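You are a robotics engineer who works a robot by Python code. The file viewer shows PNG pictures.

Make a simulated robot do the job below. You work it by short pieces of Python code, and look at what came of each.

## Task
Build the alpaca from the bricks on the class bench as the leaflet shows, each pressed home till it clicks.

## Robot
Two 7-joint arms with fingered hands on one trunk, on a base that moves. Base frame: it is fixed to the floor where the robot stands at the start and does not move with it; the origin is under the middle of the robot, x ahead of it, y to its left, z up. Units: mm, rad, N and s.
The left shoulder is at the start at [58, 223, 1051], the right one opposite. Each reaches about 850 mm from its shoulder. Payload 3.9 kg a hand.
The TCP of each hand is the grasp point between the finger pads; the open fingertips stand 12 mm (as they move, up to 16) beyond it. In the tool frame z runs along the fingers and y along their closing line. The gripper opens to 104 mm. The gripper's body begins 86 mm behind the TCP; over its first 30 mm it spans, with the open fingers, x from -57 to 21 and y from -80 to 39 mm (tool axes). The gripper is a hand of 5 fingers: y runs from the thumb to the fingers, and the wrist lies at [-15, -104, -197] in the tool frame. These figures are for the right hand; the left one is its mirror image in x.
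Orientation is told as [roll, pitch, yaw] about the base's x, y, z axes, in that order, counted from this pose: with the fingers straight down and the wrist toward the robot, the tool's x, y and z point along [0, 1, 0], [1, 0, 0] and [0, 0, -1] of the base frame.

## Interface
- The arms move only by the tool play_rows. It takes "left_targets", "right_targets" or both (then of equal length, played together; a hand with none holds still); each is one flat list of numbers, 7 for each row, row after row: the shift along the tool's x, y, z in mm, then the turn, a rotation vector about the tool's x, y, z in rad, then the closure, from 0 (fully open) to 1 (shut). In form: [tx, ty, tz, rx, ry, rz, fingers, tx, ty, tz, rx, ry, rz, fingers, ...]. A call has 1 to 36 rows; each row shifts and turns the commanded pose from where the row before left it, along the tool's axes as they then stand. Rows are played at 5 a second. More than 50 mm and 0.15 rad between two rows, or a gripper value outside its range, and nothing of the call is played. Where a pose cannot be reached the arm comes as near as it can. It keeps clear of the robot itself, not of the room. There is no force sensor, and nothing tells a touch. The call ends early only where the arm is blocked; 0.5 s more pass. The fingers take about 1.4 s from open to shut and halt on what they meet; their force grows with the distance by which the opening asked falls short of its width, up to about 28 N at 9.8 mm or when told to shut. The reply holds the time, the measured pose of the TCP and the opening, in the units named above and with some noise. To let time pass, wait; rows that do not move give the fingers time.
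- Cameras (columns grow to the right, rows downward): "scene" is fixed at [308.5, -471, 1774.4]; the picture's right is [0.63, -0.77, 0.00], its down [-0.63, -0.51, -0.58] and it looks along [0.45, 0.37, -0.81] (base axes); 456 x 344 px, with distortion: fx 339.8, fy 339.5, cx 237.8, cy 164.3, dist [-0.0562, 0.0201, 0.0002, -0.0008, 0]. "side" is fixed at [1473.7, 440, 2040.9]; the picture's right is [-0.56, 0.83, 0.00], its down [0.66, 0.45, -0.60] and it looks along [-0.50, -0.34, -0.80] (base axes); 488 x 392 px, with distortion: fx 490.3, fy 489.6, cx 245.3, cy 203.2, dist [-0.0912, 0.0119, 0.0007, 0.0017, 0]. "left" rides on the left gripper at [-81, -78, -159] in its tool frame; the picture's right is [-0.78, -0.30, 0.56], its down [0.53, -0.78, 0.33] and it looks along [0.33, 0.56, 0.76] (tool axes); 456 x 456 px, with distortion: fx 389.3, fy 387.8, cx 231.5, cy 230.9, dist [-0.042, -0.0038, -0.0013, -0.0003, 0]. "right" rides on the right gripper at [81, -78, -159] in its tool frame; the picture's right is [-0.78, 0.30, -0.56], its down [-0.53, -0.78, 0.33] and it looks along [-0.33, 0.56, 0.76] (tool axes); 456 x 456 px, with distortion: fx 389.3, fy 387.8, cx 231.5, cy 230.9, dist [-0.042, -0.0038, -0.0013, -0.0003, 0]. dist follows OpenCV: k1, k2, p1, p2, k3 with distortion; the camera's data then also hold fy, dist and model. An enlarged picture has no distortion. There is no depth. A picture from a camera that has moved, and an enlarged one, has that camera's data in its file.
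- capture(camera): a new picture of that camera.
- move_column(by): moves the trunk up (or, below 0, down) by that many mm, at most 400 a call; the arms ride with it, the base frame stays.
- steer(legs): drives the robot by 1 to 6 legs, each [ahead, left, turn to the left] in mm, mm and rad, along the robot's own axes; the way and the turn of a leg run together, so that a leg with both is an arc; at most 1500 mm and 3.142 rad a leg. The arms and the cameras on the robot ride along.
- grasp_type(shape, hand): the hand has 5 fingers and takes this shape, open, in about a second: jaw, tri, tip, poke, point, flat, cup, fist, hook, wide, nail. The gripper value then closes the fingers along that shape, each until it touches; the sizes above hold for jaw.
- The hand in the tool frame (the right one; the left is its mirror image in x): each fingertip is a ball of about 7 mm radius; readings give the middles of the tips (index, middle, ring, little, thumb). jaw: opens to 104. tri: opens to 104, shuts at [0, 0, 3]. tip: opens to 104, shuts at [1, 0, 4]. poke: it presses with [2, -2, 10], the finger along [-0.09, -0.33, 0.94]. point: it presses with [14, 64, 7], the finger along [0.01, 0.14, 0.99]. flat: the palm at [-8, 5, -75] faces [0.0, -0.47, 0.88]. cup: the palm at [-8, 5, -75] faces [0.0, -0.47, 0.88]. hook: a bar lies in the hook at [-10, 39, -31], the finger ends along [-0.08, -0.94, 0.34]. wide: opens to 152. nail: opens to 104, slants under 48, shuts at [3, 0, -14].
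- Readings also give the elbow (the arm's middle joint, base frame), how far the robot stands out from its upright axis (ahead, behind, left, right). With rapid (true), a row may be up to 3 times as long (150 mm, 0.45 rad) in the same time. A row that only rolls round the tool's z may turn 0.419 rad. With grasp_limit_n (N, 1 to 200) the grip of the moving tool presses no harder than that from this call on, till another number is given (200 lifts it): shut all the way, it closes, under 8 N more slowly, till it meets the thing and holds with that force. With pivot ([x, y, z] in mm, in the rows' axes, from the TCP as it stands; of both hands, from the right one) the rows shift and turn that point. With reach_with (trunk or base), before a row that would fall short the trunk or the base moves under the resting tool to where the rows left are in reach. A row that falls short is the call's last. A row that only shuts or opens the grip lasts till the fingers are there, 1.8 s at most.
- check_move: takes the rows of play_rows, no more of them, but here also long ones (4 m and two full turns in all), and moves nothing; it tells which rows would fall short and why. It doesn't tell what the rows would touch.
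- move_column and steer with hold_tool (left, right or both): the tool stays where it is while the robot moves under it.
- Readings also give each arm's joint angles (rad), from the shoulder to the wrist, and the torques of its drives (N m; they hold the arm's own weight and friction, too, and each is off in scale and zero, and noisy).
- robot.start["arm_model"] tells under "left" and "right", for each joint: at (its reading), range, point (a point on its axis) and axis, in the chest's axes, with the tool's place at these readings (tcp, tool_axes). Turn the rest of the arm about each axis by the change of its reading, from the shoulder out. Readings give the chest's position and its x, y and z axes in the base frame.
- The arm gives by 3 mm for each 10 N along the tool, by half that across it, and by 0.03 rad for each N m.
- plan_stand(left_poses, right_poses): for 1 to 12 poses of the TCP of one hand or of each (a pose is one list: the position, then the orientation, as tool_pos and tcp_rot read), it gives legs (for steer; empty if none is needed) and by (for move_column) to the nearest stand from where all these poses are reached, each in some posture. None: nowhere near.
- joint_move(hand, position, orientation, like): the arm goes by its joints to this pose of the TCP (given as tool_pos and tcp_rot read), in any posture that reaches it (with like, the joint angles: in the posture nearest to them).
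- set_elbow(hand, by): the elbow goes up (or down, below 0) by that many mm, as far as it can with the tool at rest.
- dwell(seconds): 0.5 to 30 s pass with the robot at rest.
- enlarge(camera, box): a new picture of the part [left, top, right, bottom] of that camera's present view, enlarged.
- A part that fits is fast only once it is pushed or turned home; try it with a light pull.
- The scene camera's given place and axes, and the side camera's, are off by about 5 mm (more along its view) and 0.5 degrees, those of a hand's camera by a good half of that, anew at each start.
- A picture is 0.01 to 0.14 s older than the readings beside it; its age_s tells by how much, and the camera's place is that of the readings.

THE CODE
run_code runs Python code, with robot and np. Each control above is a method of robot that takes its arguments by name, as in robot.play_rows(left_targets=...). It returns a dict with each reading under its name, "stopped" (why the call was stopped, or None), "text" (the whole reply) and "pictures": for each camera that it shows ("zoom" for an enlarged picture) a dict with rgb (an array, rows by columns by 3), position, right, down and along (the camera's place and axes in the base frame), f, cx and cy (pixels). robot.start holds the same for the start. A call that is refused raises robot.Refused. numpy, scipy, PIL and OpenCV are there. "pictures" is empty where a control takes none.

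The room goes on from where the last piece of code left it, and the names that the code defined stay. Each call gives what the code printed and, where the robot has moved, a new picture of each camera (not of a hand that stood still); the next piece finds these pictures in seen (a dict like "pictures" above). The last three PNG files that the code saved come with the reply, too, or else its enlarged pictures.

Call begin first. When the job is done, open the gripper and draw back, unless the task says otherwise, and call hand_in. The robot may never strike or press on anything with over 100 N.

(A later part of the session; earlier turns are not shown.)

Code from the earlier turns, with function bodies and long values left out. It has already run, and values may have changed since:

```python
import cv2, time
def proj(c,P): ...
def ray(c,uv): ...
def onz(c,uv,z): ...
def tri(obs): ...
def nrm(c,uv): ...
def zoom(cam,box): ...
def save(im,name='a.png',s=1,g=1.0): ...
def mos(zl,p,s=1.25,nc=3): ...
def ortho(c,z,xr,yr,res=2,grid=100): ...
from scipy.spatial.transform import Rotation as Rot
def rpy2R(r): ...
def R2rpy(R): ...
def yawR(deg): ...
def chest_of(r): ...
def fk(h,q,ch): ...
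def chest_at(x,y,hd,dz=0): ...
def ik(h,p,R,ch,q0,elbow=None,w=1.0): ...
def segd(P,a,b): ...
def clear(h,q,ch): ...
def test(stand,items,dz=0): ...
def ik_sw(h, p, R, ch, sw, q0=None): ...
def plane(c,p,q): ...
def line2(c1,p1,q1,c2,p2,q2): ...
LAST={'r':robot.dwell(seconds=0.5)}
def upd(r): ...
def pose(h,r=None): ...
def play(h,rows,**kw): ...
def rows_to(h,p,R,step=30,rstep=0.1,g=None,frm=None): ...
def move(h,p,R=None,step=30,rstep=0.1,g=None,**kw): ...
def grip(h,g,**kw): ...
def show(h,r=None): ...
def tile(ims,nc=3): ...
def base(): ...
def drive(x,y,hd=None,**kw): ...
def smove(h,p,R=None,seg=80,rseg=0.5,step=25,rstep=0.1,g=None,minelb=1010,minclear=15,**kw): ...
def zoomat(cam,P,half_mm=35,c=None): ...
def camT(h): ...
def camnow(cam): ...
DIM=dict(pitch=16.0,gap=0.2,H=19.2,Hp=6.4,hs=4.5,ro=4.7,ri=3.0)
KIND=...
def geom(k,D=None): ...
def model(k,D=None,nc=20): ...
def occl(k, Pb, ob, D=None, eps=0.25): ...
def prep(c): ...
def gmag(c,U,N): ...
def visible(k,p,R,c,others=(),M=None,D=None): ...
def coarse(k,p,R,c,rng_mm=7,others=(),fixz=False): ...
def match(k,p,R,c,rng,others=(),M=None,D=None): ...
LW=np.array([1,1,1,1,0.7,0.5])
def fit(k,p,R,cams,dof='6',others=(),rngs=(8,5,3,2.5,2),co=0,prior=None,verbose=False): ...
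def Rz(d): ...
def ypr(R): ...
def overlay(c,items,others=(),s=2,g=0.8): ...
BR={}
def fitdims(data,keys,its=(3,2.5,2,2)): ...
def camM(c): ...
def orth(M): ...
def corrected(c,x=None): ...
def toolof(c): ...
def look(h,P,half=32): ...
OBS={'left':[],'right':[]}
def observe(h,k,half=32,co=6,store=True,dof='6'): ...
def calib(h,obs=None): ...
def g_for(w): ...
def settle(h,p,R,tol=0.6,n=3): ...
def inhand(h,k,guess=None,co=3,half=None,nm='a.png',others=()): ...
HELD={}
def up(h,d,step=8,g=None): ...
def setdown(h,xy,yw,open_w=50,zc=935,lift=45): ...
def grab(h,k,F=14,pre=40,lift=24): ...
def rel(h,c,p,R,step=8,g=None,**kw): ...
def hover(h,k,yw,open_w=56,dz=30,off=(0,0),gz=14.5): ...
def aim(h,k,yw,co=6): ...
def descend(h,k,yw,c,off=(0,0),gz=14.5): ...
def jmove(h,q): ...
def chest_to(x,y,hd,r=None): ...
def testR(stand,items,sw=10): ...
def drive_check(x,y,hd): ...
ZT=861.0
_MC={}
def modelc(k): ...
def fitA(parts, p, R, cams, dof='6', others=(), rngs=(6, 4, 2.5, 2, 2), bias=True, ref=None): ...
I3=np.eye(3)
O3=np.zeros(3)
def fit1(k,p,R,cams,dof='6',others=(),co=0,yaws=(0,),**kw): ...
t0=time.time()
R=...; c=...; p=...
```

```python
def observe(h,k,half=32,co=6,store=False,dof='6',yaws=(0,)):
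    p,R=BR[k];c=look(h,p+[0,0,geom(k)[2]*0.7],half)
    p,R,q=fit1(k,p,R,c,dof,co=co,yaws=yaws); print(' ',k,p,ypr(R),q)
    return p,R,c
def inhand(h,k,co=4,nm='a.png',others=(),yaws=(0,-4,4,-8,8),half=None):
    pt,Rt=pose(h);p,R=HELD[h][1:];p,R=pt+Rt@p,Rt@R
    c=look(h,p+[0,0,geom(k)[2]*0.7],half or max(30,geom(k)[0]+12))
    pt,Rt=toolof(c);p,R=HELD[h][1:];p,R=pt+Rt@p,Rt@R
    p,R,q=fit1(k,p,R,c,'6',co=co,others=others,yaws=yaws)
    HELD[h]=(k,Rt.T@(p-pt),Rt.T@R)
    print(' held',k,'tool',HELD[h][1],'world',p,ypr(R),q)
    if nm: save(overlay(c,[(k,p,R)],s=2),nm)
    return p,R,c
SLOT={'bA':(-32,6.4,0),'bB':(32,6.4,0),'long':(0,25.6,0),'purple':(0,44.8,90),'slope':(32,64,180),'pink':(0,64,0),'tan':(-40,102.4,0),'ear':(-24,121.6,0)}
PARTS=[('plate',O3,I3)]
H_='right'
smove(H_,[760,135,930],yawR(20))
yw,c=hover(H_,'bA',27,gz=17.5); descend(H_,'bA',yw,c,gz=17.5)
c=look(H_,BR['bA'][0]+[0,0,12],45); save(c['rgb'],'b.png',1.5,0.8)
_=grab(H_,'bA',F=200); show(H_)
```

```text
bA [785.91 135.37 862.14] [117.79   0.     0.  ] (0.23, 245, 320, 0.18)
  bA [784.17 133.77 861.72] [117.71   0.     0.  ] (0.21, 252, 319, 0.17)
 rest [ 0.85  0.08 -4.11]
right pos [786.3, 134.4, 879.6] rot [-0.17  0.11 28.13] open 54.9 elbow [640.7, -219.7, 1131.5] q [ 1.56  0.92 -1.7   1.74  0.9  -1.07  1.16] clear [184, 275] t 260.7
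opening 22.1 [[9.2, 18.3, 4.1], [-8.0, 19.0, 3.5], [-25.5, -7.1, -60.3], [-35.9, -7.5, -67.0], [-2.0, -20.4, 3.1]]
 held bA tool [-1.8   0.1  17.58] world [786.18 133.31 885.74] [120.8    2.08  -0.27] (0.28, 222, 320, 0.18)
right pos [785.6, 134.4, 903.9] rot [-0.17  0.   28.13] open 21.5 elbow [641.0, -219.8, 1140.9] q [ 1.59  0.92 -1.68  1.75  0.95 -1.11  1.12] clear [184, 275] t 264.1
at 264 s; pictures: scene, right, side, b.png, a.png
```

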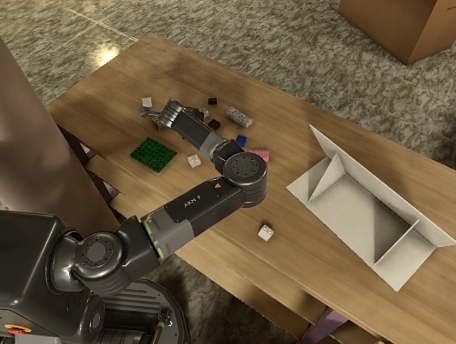

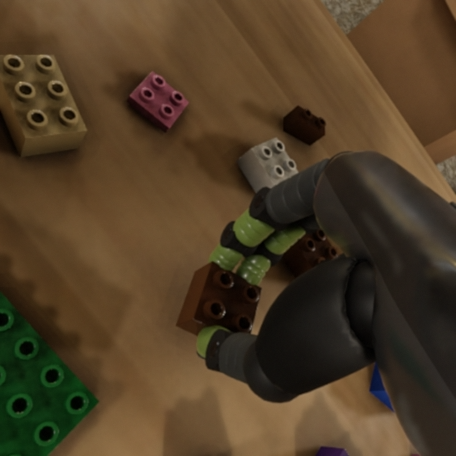

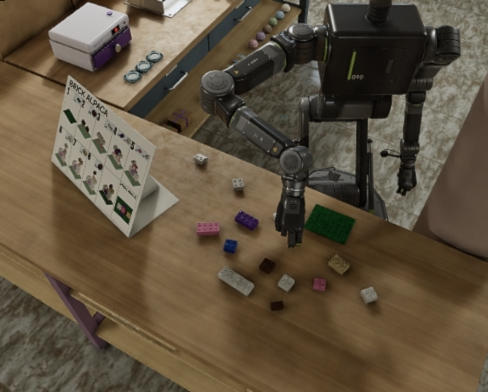

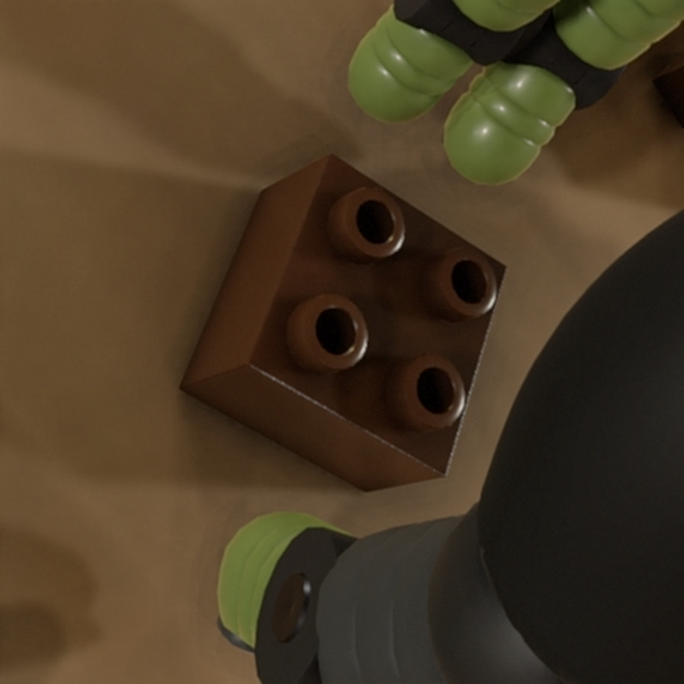

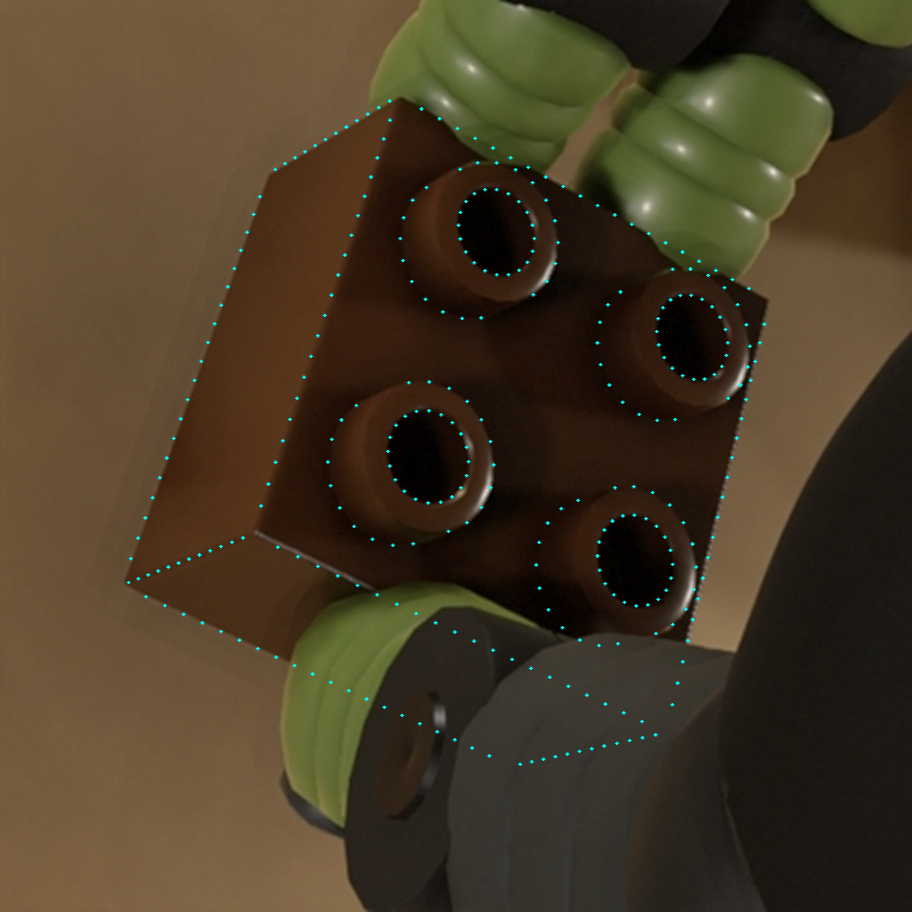

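```python
def slotpose(k,pl=None):
    pp,Rp=pl or BR['plate'];x,z,a=SLOT[k];return pp+Rp@[x,0,z],Rp@Rz(a)
def symfix(k,Rt_des):
    # re-label the held brick's frame so that the hand ends near Rt_des
    nx,ny,t=KIND[k];opts=[0] if t=='S' else ([0,90,180,270] if nx==ny else [0,180]);_,ph,Rh=HELD[H_];Rs=slotpose(k)[1]
    a=min(opts,key=lambda a:Rot.from_matrix(Rs@(Rh@Rz(a)).T@Rt_des.T).magnitude());HELD[H_]=(k,ph,Rh@Rz(a))
def toolfor(k,dz,lat=(0,0),pl=None):
    ps,Rs=slotpose(k,pl);_,ph,Rh=HELD[H_];Rt=Rs@Rh.T;Rp=(pl or BR['plate'])[1]
    return ps+Rp@[lat[0],lat[1],dz]-Rt@ph,Rt
def samepose(c,c0):
    c['raw']=c0['raw'];return corrected(c)
def asm(pl=None):
    pp,Rp=pl or BR['plate'];return [(k,pp+Rp@o,Rp@Ro) for k,o,Ro in PARTS]
M_={}
def measure(k,wait=0.5,pic=True,co=0,held=True,half2=62):
    if wait: upd(robot.dwell(seconds=wait))
    pt,Rt=pose(H_)
    if held: _,ph,Rh=HELD[H_];pb,Rb=pt+Rt@ph,Rt@Rh
    else: pb,Rb=BR[k]
    c1=look(H_,pb+[0,0,geom(k)[2]*0.6],max(30,geom(k)[0]+12));pt,Rt=toolof(c1)
    if held: pb,Rb=pt+Rt@ph,Rt@Rh
    pp,Rp=BR['plate'];ps,_=slotpose(k)
    c2=samepose(look(H_,0.5*(ps+pp)+[-8,16,0],half2+0.15*(ps[2]-pp[2])),c1)
    oth=[(k,pb,Rb)]
    # coarse shift of the assembly
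    kk,o,Ro=PARTS[0];p1=coarse(kk,pp,Rp,c2,4.5,oth+asm()[1:])
    pp,Rp,q2=fitA(PARTS,p1,Rp,c2,'6',oth,rngs=(4,3,2),bias=False,ref=[SLOT[k][0],0,SLOT[k][1]])
    pb,Rb,q1=fit1(k,pb,Rb,c1,'6',others=asm((pp,Rp)),co=co or 2,yaws=(0,-3,3) if co else (0,))
    pp,Rp,q2=fitA(PARTS,pp,Rp,[c2,c1],'6',[(k,pb,Rb)],rngs=(2.5,2,2),ref=[SLOT[k][0],0,SLOT[k][1]])
    if held: HELD[H_]=(k,Rt.T@(pb-pt),Rt.T@Rb)
    else: BR[k]=(pb,Rb)
    ps,Rs=slotpose(k,(pp,Rp));d=Rp.T@(pb-ps);rv=Rot.from_matrix(Rp.T@Rb@Rs.T@Rp).as_rotvec(degrees=True)
    M_.update(c1=c1,c2=c2,pl=(pp,Rp),b=(pb,Rb),d=d,rv=rv,tool=(pt,Rt),q1=q1,q2=q2)
    print(k,'off',d,'rot',rv,'| inhand',Rt.T@(pb-pt),'| plate',pp,ypr(Rp),q1,q2)
    if pic:
        it=[(k,pb,Rb)]+asm((pp,Rp));save(tile([overlay(c1,it),overlay(c2,it)],2),'a.png')
    return d,rv
def goto(k,dz,lat=(0,0),step=4,gain=1.0):
    p,R=toolfor(k,dz,lat,M_['pl']);pt,Rt=M_['tool']
    return play(H_,rows_to(H_,p,R,step,0.04,frm=(pt,Rt)))
def carry(k,hy=6.87,dz=16,zc=None):
    symfix(k,yawR(hy));p,R=toolfor(k,dz);p0,_=pose(H_)
    top=max(pw[2]+geom(kk)[2]+4.5 for kk,pw,Rw in asm())
    zc=zc or max(top+HELD[H_][1][2]+22,p[2]+8,925)
    if p0[2]<zc: up(H_,zc-p0[2],15)
    smove(H_,[p[0],p[1],zc],R);move(H_,p,R,step=8);show(H_)
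carry('bA'); measure('bA',co=3)
goto('bA',9); measure('bA')
def fixedviews(P,half=45,nm='b.png',s=1.6):
    cs=[zoomat('scene',P,half),zoomat('side',P,half)];save(tile([c['rgb'] for c in cs],2),nm,s,0.75);return cs
cs=fixedviews(slotpose('bA')[0]+[0,0,10])
```

```text
right pos [668.8, 155.6, 900.8] rot [2.23 0.46 4.35] open 21.2 elbow [655.3, -162.4, 1136.5] q [ 1.6   0.74 -1.69  2.04  0.87 -1.61  1.88] clear [188, 179] t 268.0
bA off [ 0.04 -0.26 15.92] rot [ 0.47 -0.18 -0.91] | inhand [-1.22  0.05 17.32] | plate [665.34 187.64 862.69] [96.88  0.13 -0.02] (0.25, 241, 320, 0.16) (0.28, 1586, 2171, 0.04)
bA off [ 2.38 -0.21  8.49] rot [-0.45  0.18 -0.12] | inhand [-1.23  0.06 17.29] | plate [665.75 187.47 862.32] [96.92  0.02 -0.03] (0.23, 240, 320, 0.16) (0.28, 1626, 2242, 0.04)
at 270 s; pictures: scene, right, side, a.png, b.png
```

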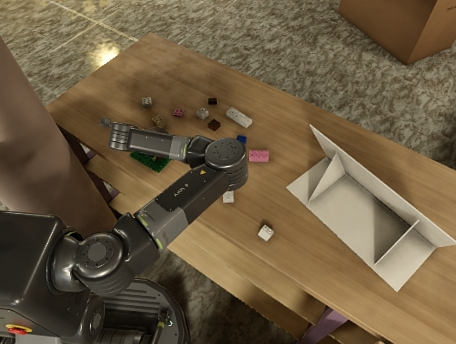

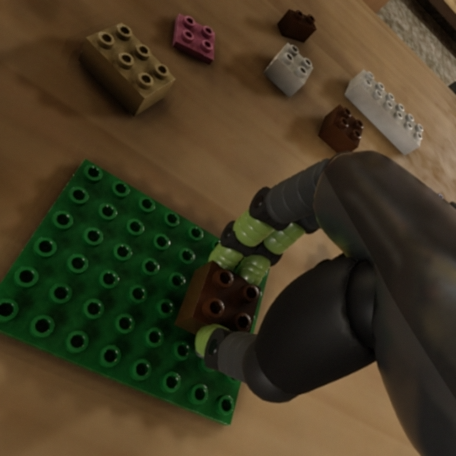

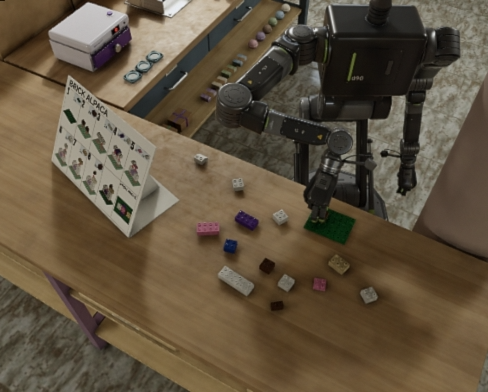

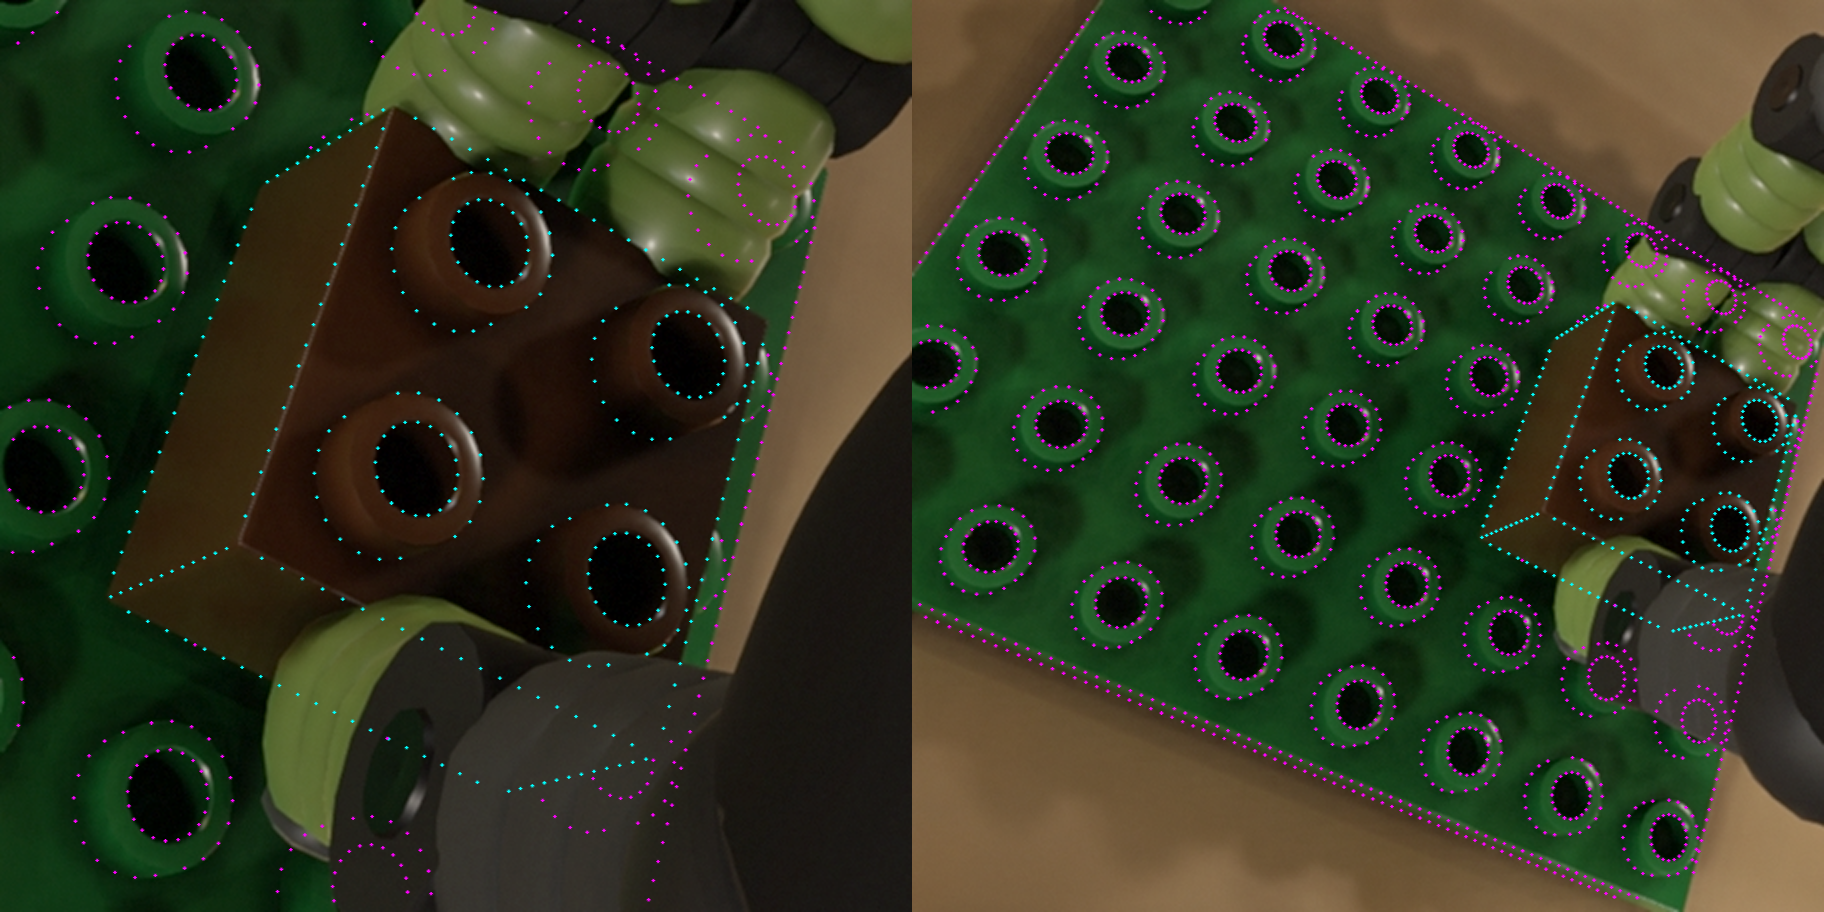

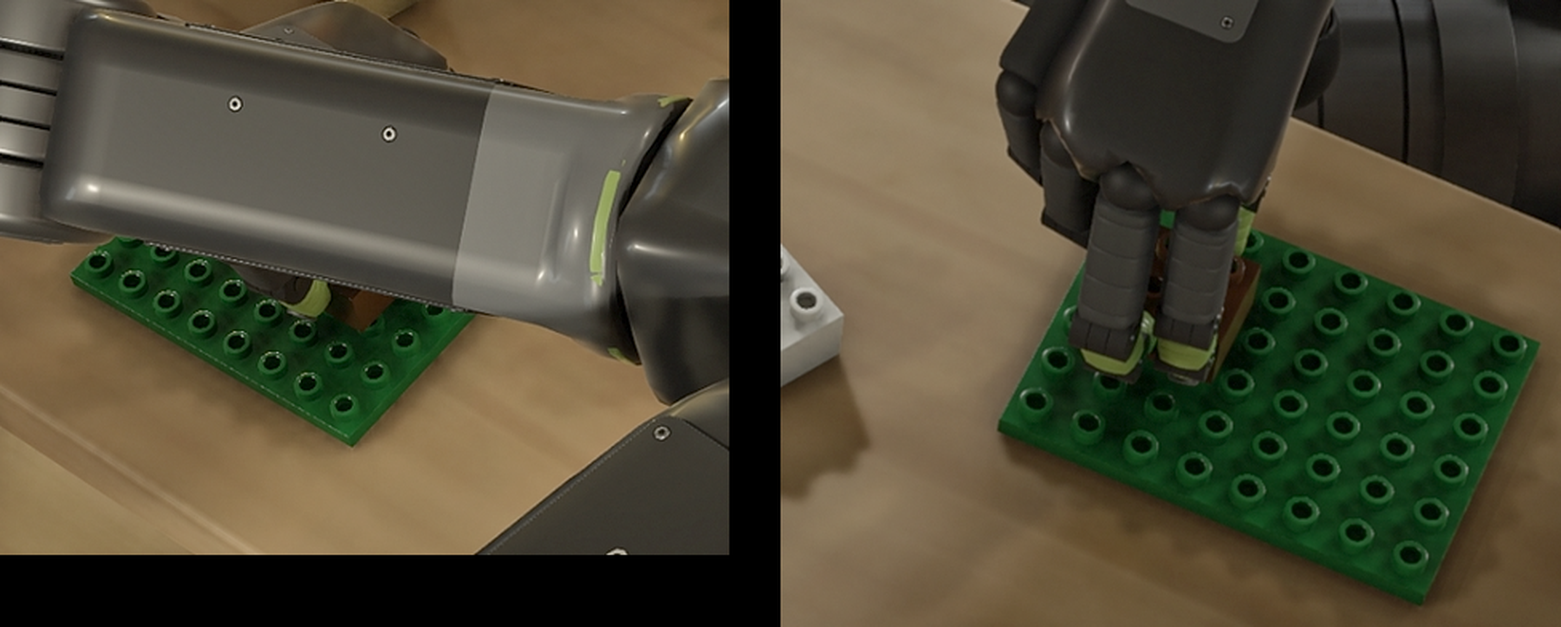

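```python
for i in range(6):
    goto('bA',7); measure('bA',pic=False); print('   q',np.array(LAST['r']['right_joint angles']),LAST['r']['chest position'],LAST['r']['right_joint torques'])
```

```text
bA off [-0.89 -0.26  6.92] rot [ 0.19  0.04 -0.17] | inhand [-1.26  0.07 17.34] | plate [665.82 187.35 861.39] [96.93  0.08  0.02] (0.26, 242, 320, 0.16) (0.26, 1628, 2205, 0.04)
   q [ 1.58  0.74 -1.7   2.04  0.84 -1.59  1.88] [163.7, 19.1, 1147.7] [12.92, -0.06, 5.72, 0.16, -0.69, -0.22, 0.06]
bA off [0.49 0.17 6.76] rot [ 0.33 -1.5  -1.1 ] | inhand [-1.19  0.33 17.38] | plate [665.39 188.42 861.4 ] [96.86 -0.04  0.01] (0.25, 240, 320, 0.17) (0.27, 1621, 2230, 0.04)
   q [ 1.58  0.74 -1.7   2.04  0.84 -1.58  1.87] [163.7, 19.1, 1147.7] [12.85, 0.18, 5.81, 0.29, -0.71, -0.21, 0.08]
bA off [-0.17 -0.8   6.5 ] rot [0.04 0.12 1.18] | inhand [-1.24  0.24 17.49] | plate [665.9  188.63 861.69] [96.83 -0.02 -0.03] (0.24, 230, 320, 0.16) (0.27, 1608, 2197, 0.04)
   q [ 1.59  0.73 -1.71  2.03  0.83 -1.59  1.85] [163.7, 19.1, 1147.7] [13.11, 0.55, 5.78, 0.36, -0.69, -0.22, 0.08]
bA off [0.02 0.35 7.35] rot [-0.06  0.08  0.18] | inhand [-1.3   0.29 17.56] | plate [665.23 187.7  861.82] [96.89 -0.04  0.04] (0.23, 233, 320, 0.17) (0.28, 1596, 2154, 0.04)
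   q [ 1.59  0.73 -1.71  2.04  0.84 -1.61  1.87] [163.7, 19.1, 1147.7] [12.56, 0.83, 5.79, 0.26, -0.74, -0.12, 0.02]
bA off [-0.16 -0.25  6.85] rot [-0.06  0.04 -0.28] | inhand [-1.32  0.31 17.6 ] | plate [665.97 188.47 861.58] [96.86  0.11  0.02] (0.23, 239, 320, 0.17) (0.27, 1581, 2154, 0.04)
   q [ 1.59  0.73 -1.71  2.03  0.84 -1.61  1.87] [163.7, 19.1, 1147.7] [12.94, 0.69, 5.85, 0.33, -0.69, -0.21, 0.07]
bA off [ 0.06 -0.15  6.81] rot [-0.13  0.17  0.11] | inhand [-1.36  0.3  17.57] | plate [665.74 188.31 862.51] [96.87  0.05  0.02] (0.33, 239, 320, 0.17) (0.27, 1632, 2198, 0.04)
   q [ 1.59  0.73 -1.71  2.03  0.83 -1.61  1.87] [163.7, 19.1, 1147.7] [13.04, 0.4, 5.91, 0.14, -0.71, -0.24, 0.06]
at 276 s; pictures: scene, side, 400_zoom.png, 403_zoom.png, 404_zoom.png
```

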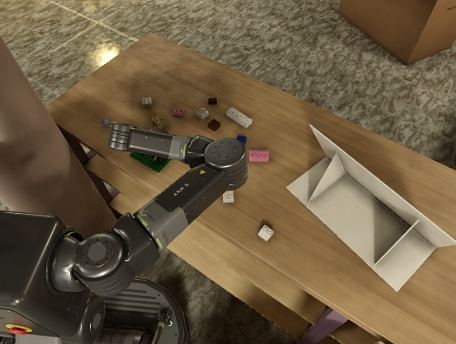

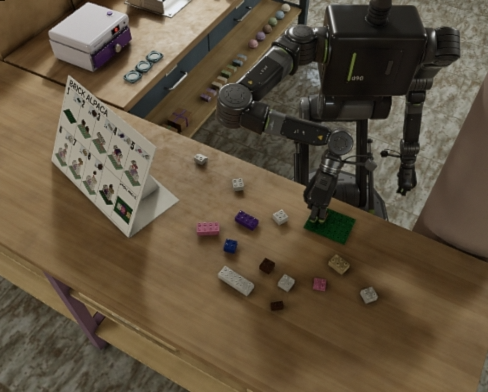

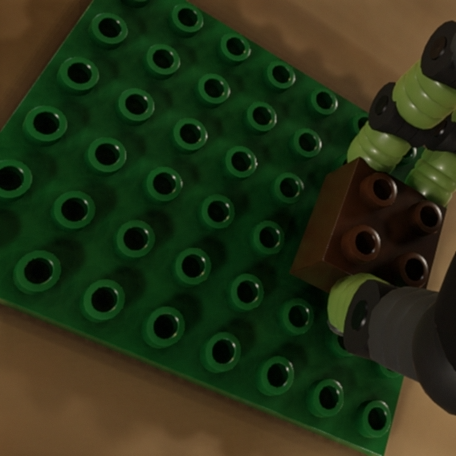

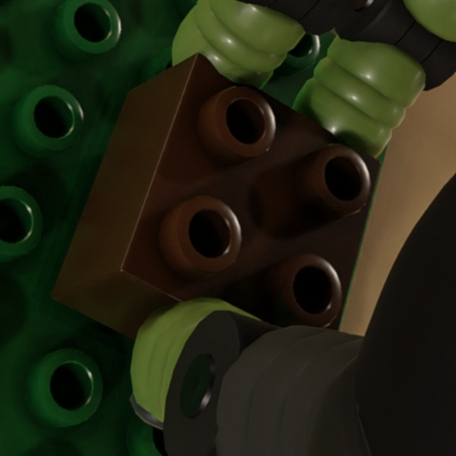

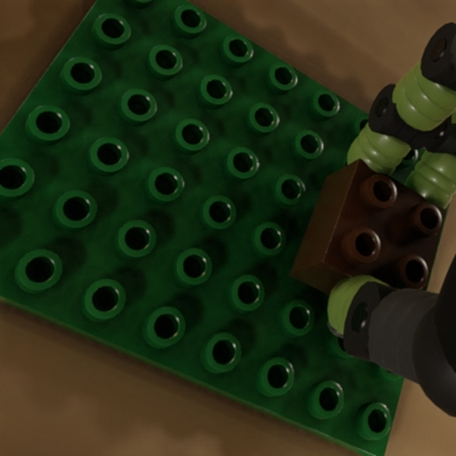

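```python
def jac(h,r):
    q=np.array(r[h+'_joint angles']);ch=chest_of(r);p,R,_=fk(h,q,ch);J=np.zeros((6,7))
    for i in range(7):
        d=np.zeros(7);d[i]=1e-4;p2,R2,_=fk(h,q+d,ch);J[:3,i]=(p2-p)/1e-4/1000;J[3:,i]=Rot.from_matrix(R2@R.T).as_rotvec()/1e-4
    return J
TQ0={}
def tare(): TQ0['t']=np.array(LAST['r'][H_+'_joint torques'])
def force():
    r=LAST['r'];J=jac(H_,r)[:3];w=1/np.array([.4,.5,.2,.2,.06,.08,.06]);dt=np.array(r[H_+'_joint torques'])-TQ0['t']
    return np.linalg.lstsq(J.T*w[:,None],dt*w,rcond=None)[0]
def nudge(k,dz,gl=0.6,gr=0.5,step=1.5,lat=(0,0)):
    pt,Rt=M_['tool'];pp,Rp=M_['pl'];pb,Rb=M_['b'];d=M_['d']-[lat[0],lat[1],0]
    dR=Rot.from_rotvec(-gr*np.radians(Rp@M_['rv'])).as_matrix()
    p=pb+dR@(pt-pb)+Rp@[-gl*d[0],-gl*d[1],dz]
    return play(H_,rows_to(H_,p,dR@Rt,step,0.04,frm=(pt,Rt)))
tare()
for i in range(5):
    nudge('bA',-1.3); measure('bA',pic=(i==4)); print('   F',force())
```

```text
bA off [-0.79 -0.13  5.67] rot [ 0.12 -0.15  2.11] | inhand [-2.07  0.24 17.53] | plate [665.44 187.34 861.37] [96.73  0.05  0.02] (0.27, 232, 321, 0.17) (0.27, 1625, 2193, 0.04)
   F [-0.15 -0.04 -0.04]
bA off [0.95 0.47 4.08] rot [-0.13 -1.1   3.23] | inhand [-0.96 -0.01 17.56] | plate [666.71 188.67 860.65] [96.84  0.06  0.07] (0.28, 232, 322, 0.17) (0.28, 1646, 2291, 0.04)
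   F [-0.24 -0.09  0.04]
bA off [ 0.22 -0.76  3.71] rot [ 0.02 -0.25  0.02] | inhand [-0.94  0.01 17.66] | plate [665.31 187.6  861.29] [96.78 -0.02 -0.01] (0.28, 236, 321, 0.17) (0.28, 1590, 2264, 0.04)
   F [-0.37 -0.1   0.15]
bA off [-0.45 -0.31  2.93] rot [-0.39  0.53 -0.11] | inhand [-0.87 -0.11 17.25] | plate [664.72 188.38 861.04] [96.38  0.13  0.06] (0.24, 238, 321, 0.16) (0.28, 1608, 2272, 0.04)
   F [-0.5   0.32 -2.81]
bA off [-0.46 -0.34  2.79] rot [-0.03  0.69 -0.34] | inhand [-0.61 -0.15 17.27] | plate [665.92 189.41 862.52] [96.08  0.13  0.03] (0.26, 240, 321, 0.16) (0.27, 1587, 2265, 0.04)
   F [-0.53  0.5  -2.74]
at 282 s; pictures: scene, right, side, a.png
```

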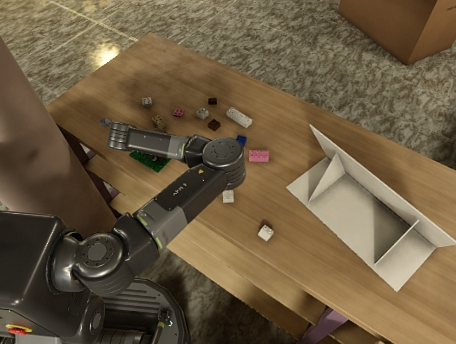

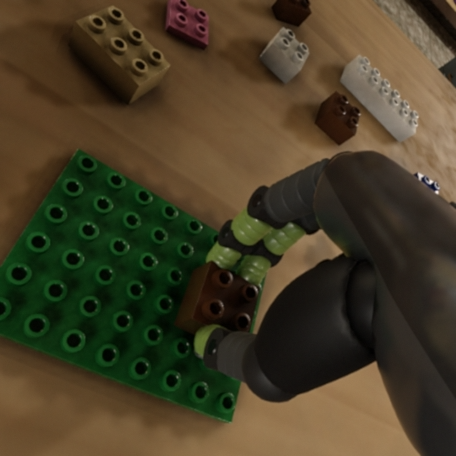

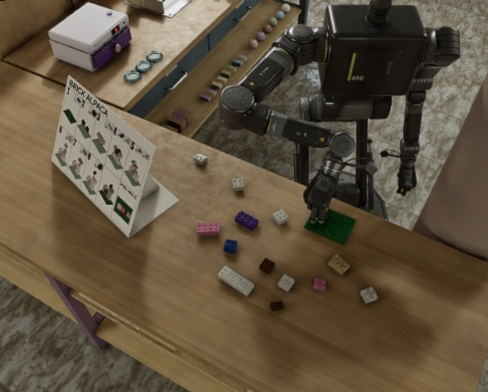

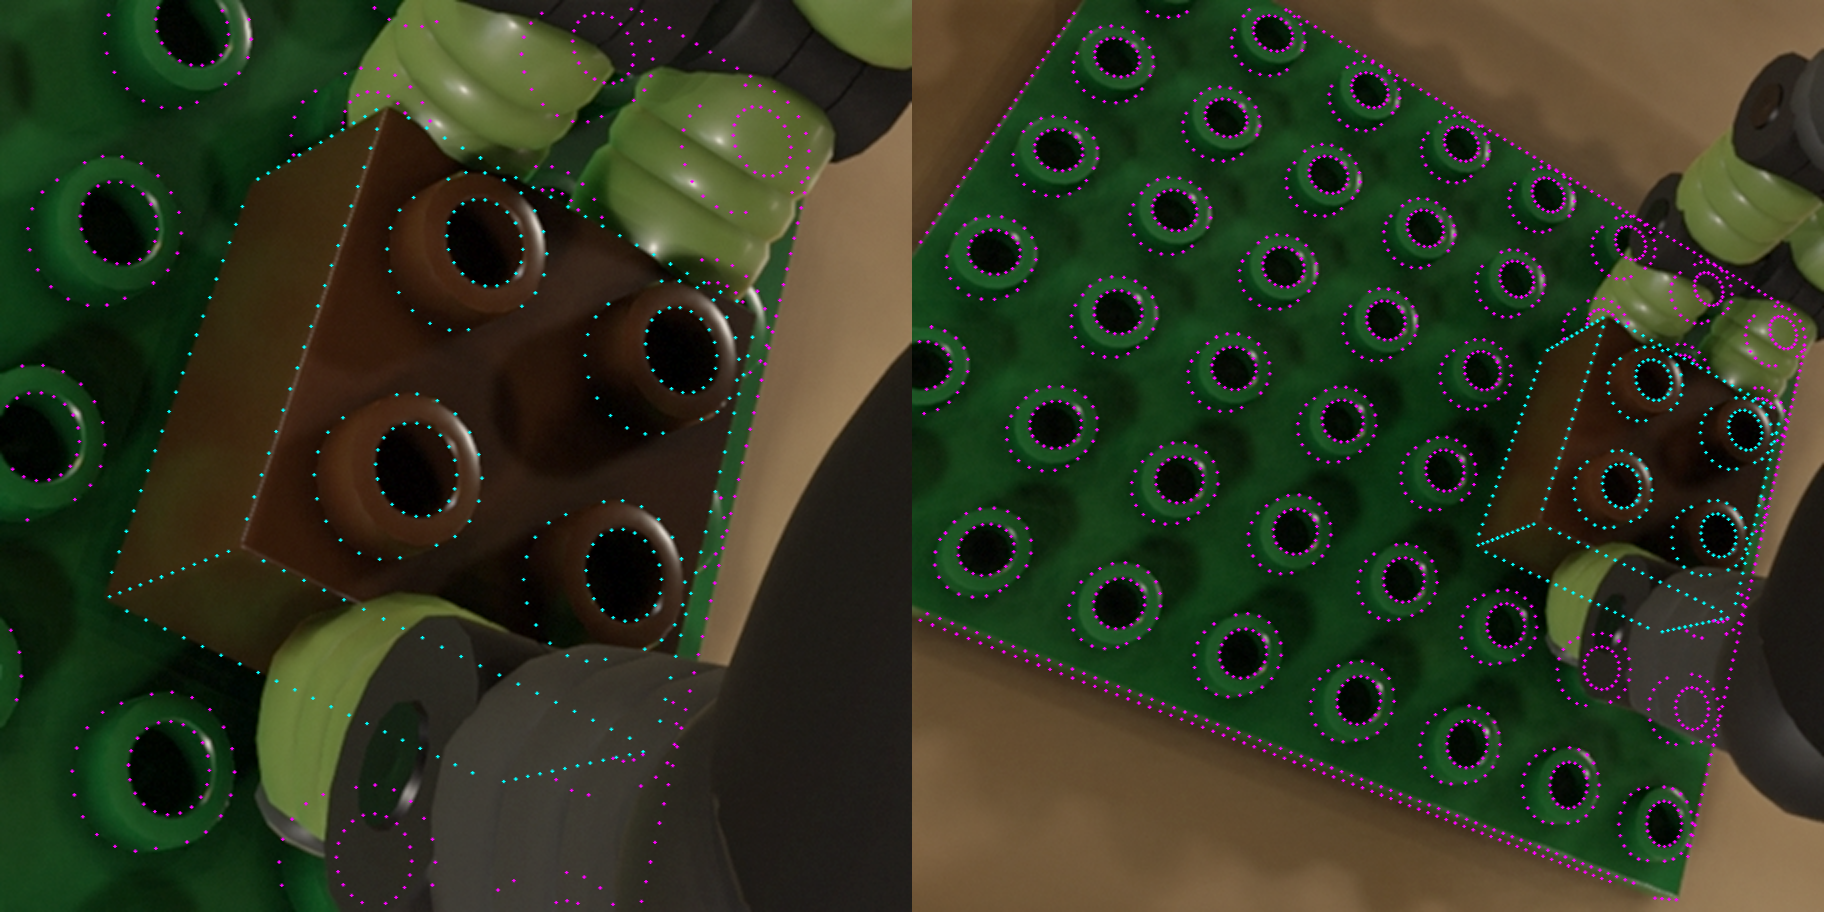

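```python
def press(k,n=6,step=1.5,Fmax=32,done=0.6):
    tot=0
    for i in range(n):
        nudge(k,-step,0,0); tot+=step; BR['plate']=(BR['plate'][0],Rz(ypr(M_['pl'][1])[0]))
        d,rv=measure(k,pic=True); F=force(); print('   tot',tot,'F',F,'open',LAST['r'][H_+'_opening'])
        if d[2]<done or abs(F[2])>Fmax or abs(rv[:2]).max()>5: break
    return tot
tot=press('bA')
```

```text
bA off [-0.49 -0.36  2.72] rot [-0.11  0.86 -0.39] | inhand [-0.7  -0.14 17.2 ] | plate [666.01 189.47 862.55] [96.08  0.13  0.02] (0.24, 227, 320, 0.16) (0.27, 1597, 2258, 0.04)
   tot 1.5 F [ 0.02  0.56 -4.7 ] open 21.1
bA off [-0.53 -0.45  2.25] rot [-0.19  1.34 -0.34] | inhand [-0.93 -0.12 17.05] | plate [665.44 188.37 860.62] [96.07  0.09  0.07] (0.25, 242, 320, 0.16) (0.26, 1616, 2290, 0.04)
   tot 3.0 F [ 0.21  1.34 -8.01] open 21.0
bA off [-0.53 -0.36  1.09] rot [-0.17  2.26 -0.3 ] | inhand [-1.12 -0.21 16.86] | plate [665.91 189.42 862.19] [96.02 -0.    0.1 ] (0.25, 235, 321, 0.16) (0.28, 1596, 2308, 0.04)
   tot 4.5 F [ 0.08  1.42 -8.51] open 21.1
bA off [-0.37 -0.16  0.07] rot [-0.06  1.6  -0.44] | inhand [-0.81 -0.31 16.71] | plate [665.55 188.73 861.83] [96.07  0.03  0.05] (0.25, 204, 294, 0.18) (0.26, 1630, 2339, 0.03)
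   tot 6.0 F [-1.53  0.7  -8.28] open 21.1
at 286 s; pictures: scene, right, side, a.png
```

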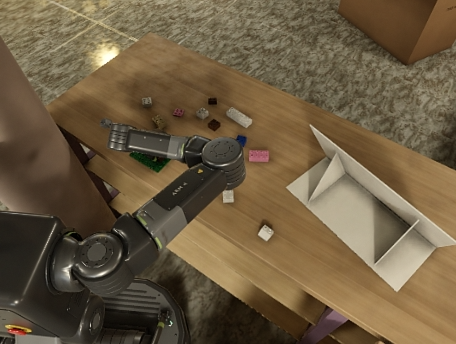

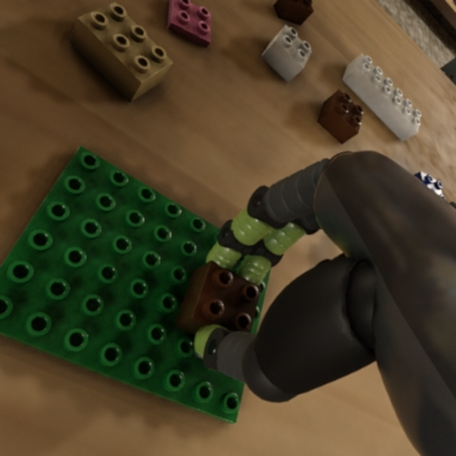

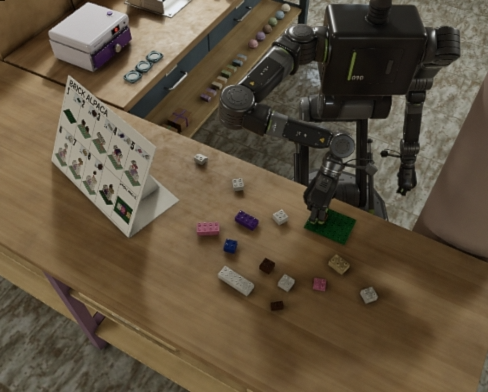

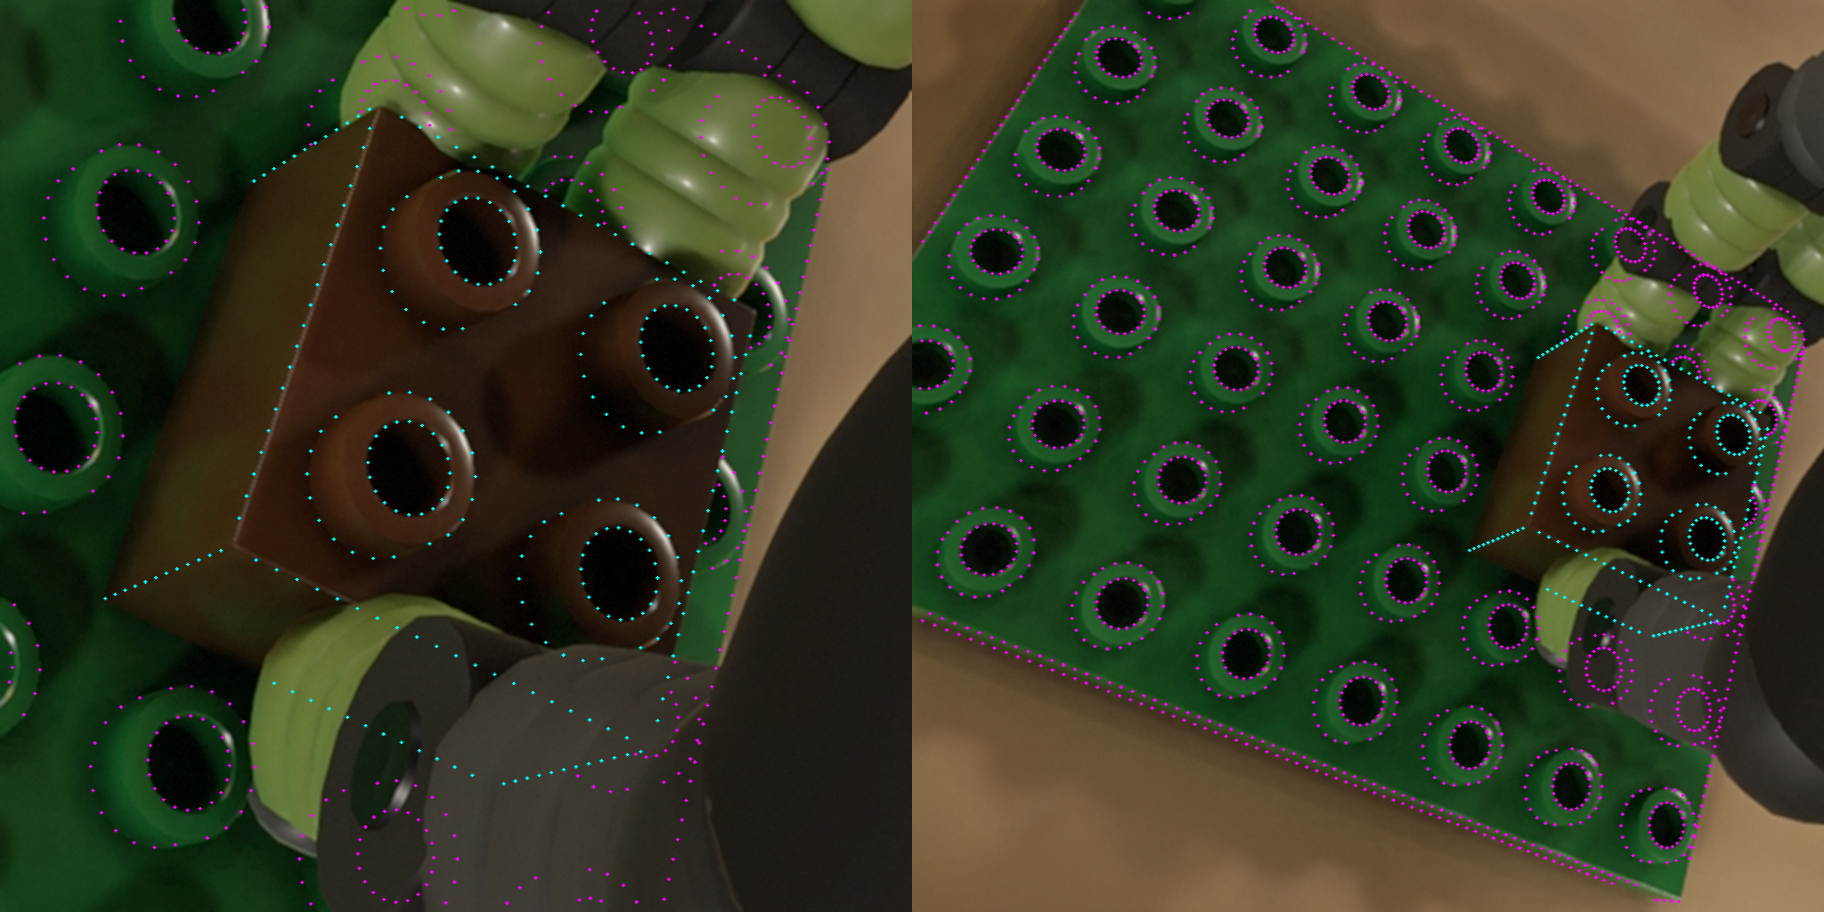

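```python
import inspect
_occl=occl
def visible(k,p,R,c,others=(),M=None,D=None):
    P,T,L=M or modelc(k); ob=R.T@(c['position']-p)
    v=~occl(k,P,ob,D); W=P@R.T+p
    rad=np.stack([T[:,1],-T[:,0],0*T[:,0]],1); fac=((ob-P)*rad).sum(1)/np.linalg.norm(ob-P,axis=1)
    v&=~((L==4)&(fac>0.05))
    U=proj(c,W);h,w=c['rgb'].shape[:2]
    v&=(U[:,0]>3)&(U[:,0]<w-4)&(U[:,1]>3)&(U[:,1]<h-4)
    for k2,p2,R2 in others:
        i=np.where(v)[0]
        if len(i)==0: break
        dv=c['position']-W[i];dv/=np.linalg.norm(dv,axis=1)[:,None]
        Wq=W[i]+np.where(L[i]<3,1.2,0)[:,None]*dv
        v[i]=~occl(k2,(Wq-p2)@R2,R2.T@(c['position']-p2),D)
    N=proj(c,W+0.1*T@R.T)-U;N=np.stack([-N[:,1],N[:,0]],1);N/=np.linalg.norm(N,axis=1)[:,None]+1e-12
    return v,U,N
tot+=press('bA',n=4,Fmax=20,done=-9)
print(LAST['r']['text'])
```

```text
bA off [-0.57 -0.43 -0.36] rot [-0.29  1.39 -0.28] | inhand [-1.04 -0.12 16.85] | plate [665.6  188.73 861.85] [96.06  0.06  0.02] (0.28, 240, 320, 0.16) (0.29, 1646, 2342, 0.03)
   tot 1.5 F [  0.08   2.13 -10.61] open 21.1
bA off [-0.53 -0.46 -0.62] rot [-0.4   0.33 -0.2 ] | inhand [-0.82 -0.09 16.61] | plate [664.81 189.75 861.58] [96.09 -0.    0.14] (0.28, 233, 321, 0.17) (0.28, 1623, 2331, 0.03)
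   tot 3.0 F [ -0.59   0.81 -13.32] open 21.2
bA off [-0.53 -0.46 -0.64] rot [-0.33  0.35 -0.19] | inhand [-1.72 -0.1  16.56] | plate [664.92 189.46 861.53] [96.06  0.06  0.08] (0.23, 224, 321, 0.16) (0.26, 1670, 2331, 0.03)
   tot 4.5 F [  1.19   1.05 -14.34] open 21.1
bA off [-0.54 -0.42 -0.61] rot [-0.28  0.37 -0.25] | inhand [-1.81 -0.49 16.19] | plate [665.25 187.99 861.74] [96.    0.04  0.06] (0.27, 236, 321, 0.17) (0.27, 1642, 2323, 0.03)
   tot 6.0 F [ -0.2    2.42 -18.12] open 21.0
time_s: 289.5
left_tool_pos: [-23.1, 244.9, 363.4]
left_tcp_rot: [0.112, 0.306, 0.566]
left_opening: 16.8
left_shape: tri
left_fingertips: [[-8.3, 15.2, 3.7], [9.2, 15.4, 3.6], [25.3, -6.7, -55.0], [36.2, -7.5, -61.5], [0.0, -15.5, 2.6]]
left_joint angles: [-0.59, 0.12, 0.009, 0.976, 0.019, 0.012, -0.033]
left_joint torques: [-6.13, 1.64, 0.86, 1.83, 0.04, 0.55, 0.04]
left_elbow: [-100.7, 153.6, 874.5]
right_tool_pos: [669.7, 158.1, 884.6]
right_tcp_rot: [0.012, -0.006, 0.048]
right_opening: 21.0
right_shape: tri
right_fingertips: [[9.0, 18.4, 3.9], [-8.2, 19.3, 2.9], [-25.0, -4.2, -65.3], [-37.3, -5.4, -71.0], [-1.2, -22.0, 2.9]]
right_joint angles: [1.567, 0.702, -1.719, 2.0, 0.827, -1.621, 1.911]
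right_joint torques: [4.84, -0.84, 0.51, 0.09, 1.01, 0.63, -0.03]
right_elbow: [654.0, -151.3, 1124.6]
trunk travel left (down, up): [-265.0, 127.0]
robot x, y, heading: [171.3, 28.9, 0.61]
stands out: [529.0, 389.0, 343.0, 486.0]
chest position: [161.7, 19.5, 1148.8]
chest axes: [[0.817, 0.5738, -0.0567], [-0.5747, 0.8183, -0.0001], [0.0463, 0.0327, 0.9984]]
at 290 s; pictures: scene, side, a.png
```

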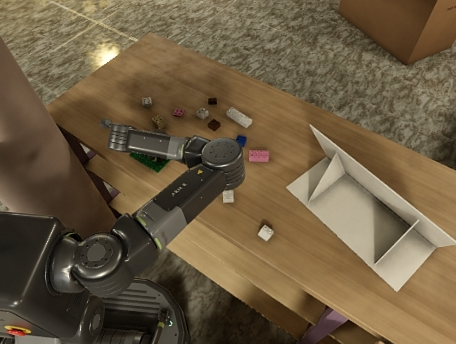

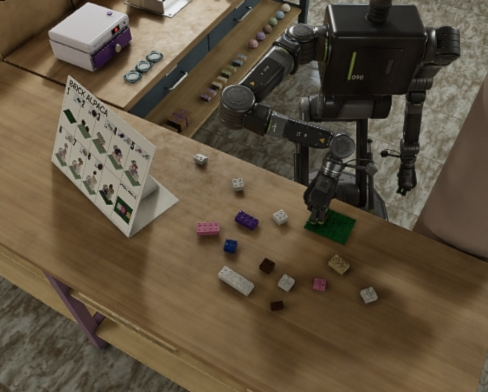

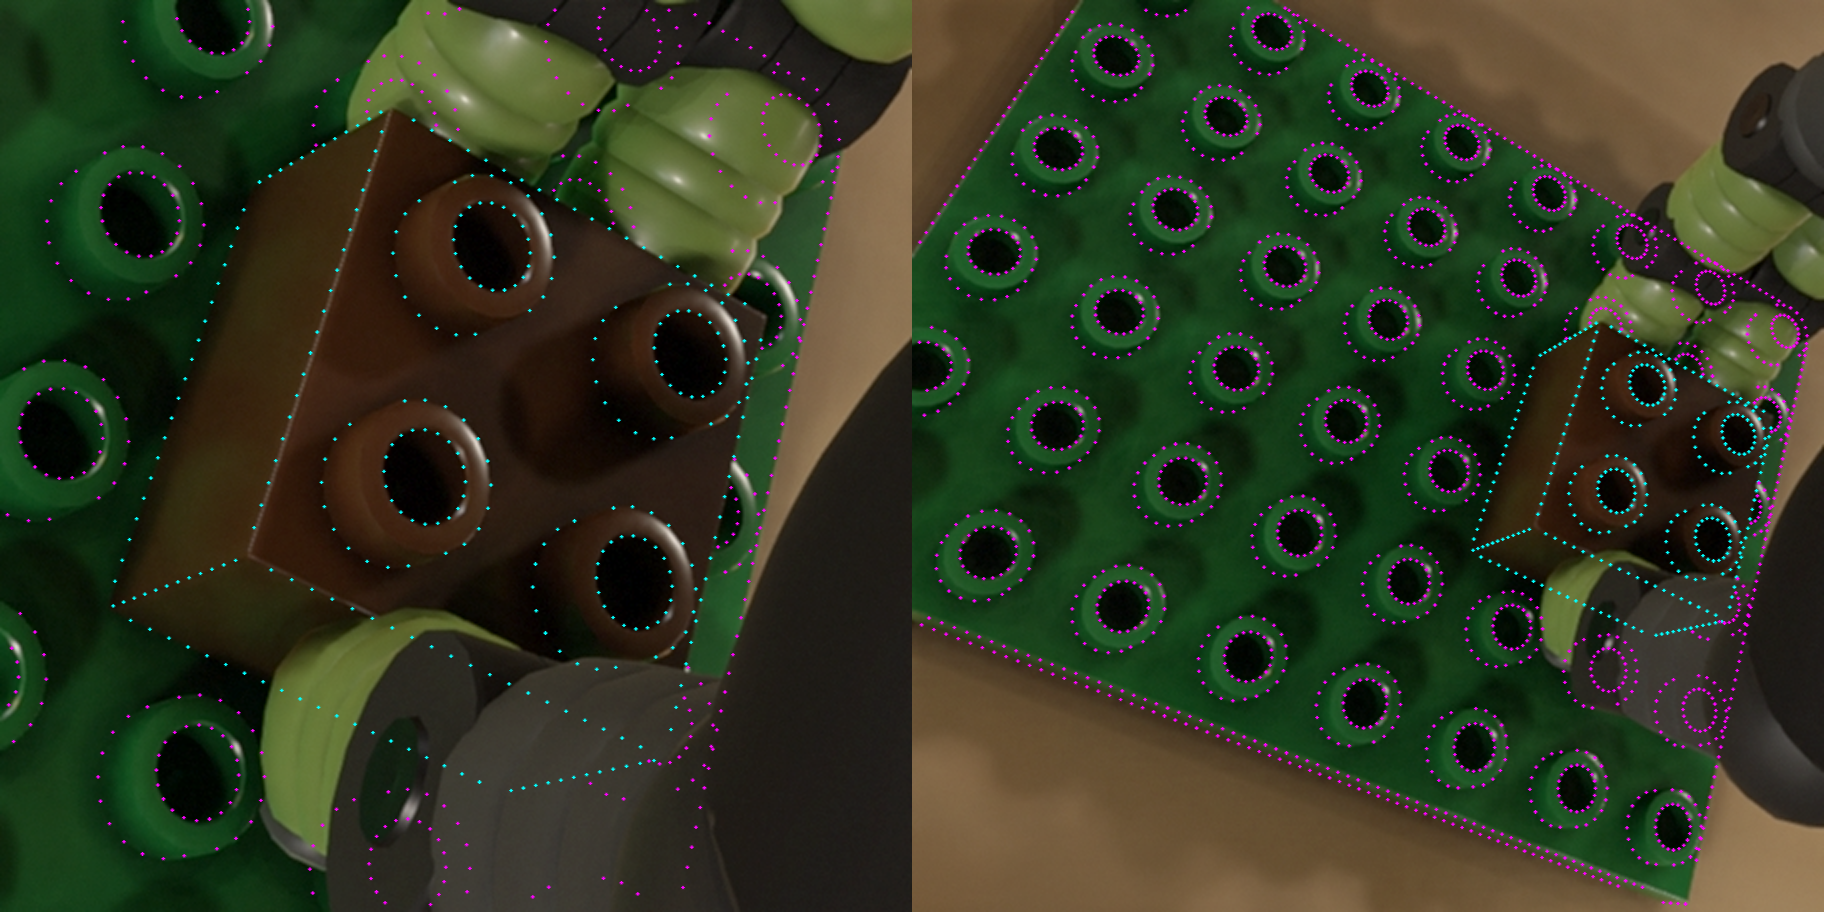

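```python
tot+=press('bA',n=2,step=1.5,Fmax=25,done=-9)
def release(k,back,open_w=48,lift=30):
    up(H_,back,2); print('F',force())
    grip(H_,g_for(open_w)); up(H_,lift,6)
    BR['plate']=(np.array([*M_['pl'][0][:2],ZT+0.6]),Rz(ypr(M_['pl'][1])[0]))
    ps,Rs=slotpose(k);BR[k]=(ps,Rs)
    return measure(k,held=False,co=3)
release('bA',6.5); show(H_)
```

```text
bA off [-0.51 -0.42 -0.56] rot [-0.32  0.39 -0.19] | inhand [-1.85 -0.47 16.03] | plate [665.24 188.07 861.67] [96.01  0.05  0.06] (0.28, 231, 321, 0.17) (0.27, 1628, 2330, 0.03)
   tot 1.5 F [ -0.05   3.3  -20.2 ] open 21.0
bA off [-0.54 -0.49 -0.63] rot [-0.38  0.4  -0.15] | inhand [-2.04 -0.67 15.9 ] | plate [665.2  188.13 861.65] [96.01  0.05  0.08] (0.29, 233, 321, 0.18) (0.27, 1643, 2343, 0.03)
   tot 3.0 F [  1.47   4.77 -22.66] open 21.2
F [  0.05   1.59 -10.97]
bA off [-0.46 -0.39 -0.57] rot [-0.32  0.34 -0.2 ] | inhand [-1.01  0.59 40.8 ] | plate [665.8  188.86 861.09] [95.92  0.07 -0.  ] (0.29, 270, 321, 0.17) (0.26, 1838, 2362, 0.03)
right pos [668.2, 157.3, 908.9] rot [0.34 0.   2.86] open 48.5 elbow [653.9, -150.9, 1140.0] q [ 1.6   0.71 -1.68  2.02  0.88 -1.67  1.89] clear [194, 169] t 296.3
at 296 s; pictures: scene, right, side, a.png
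```

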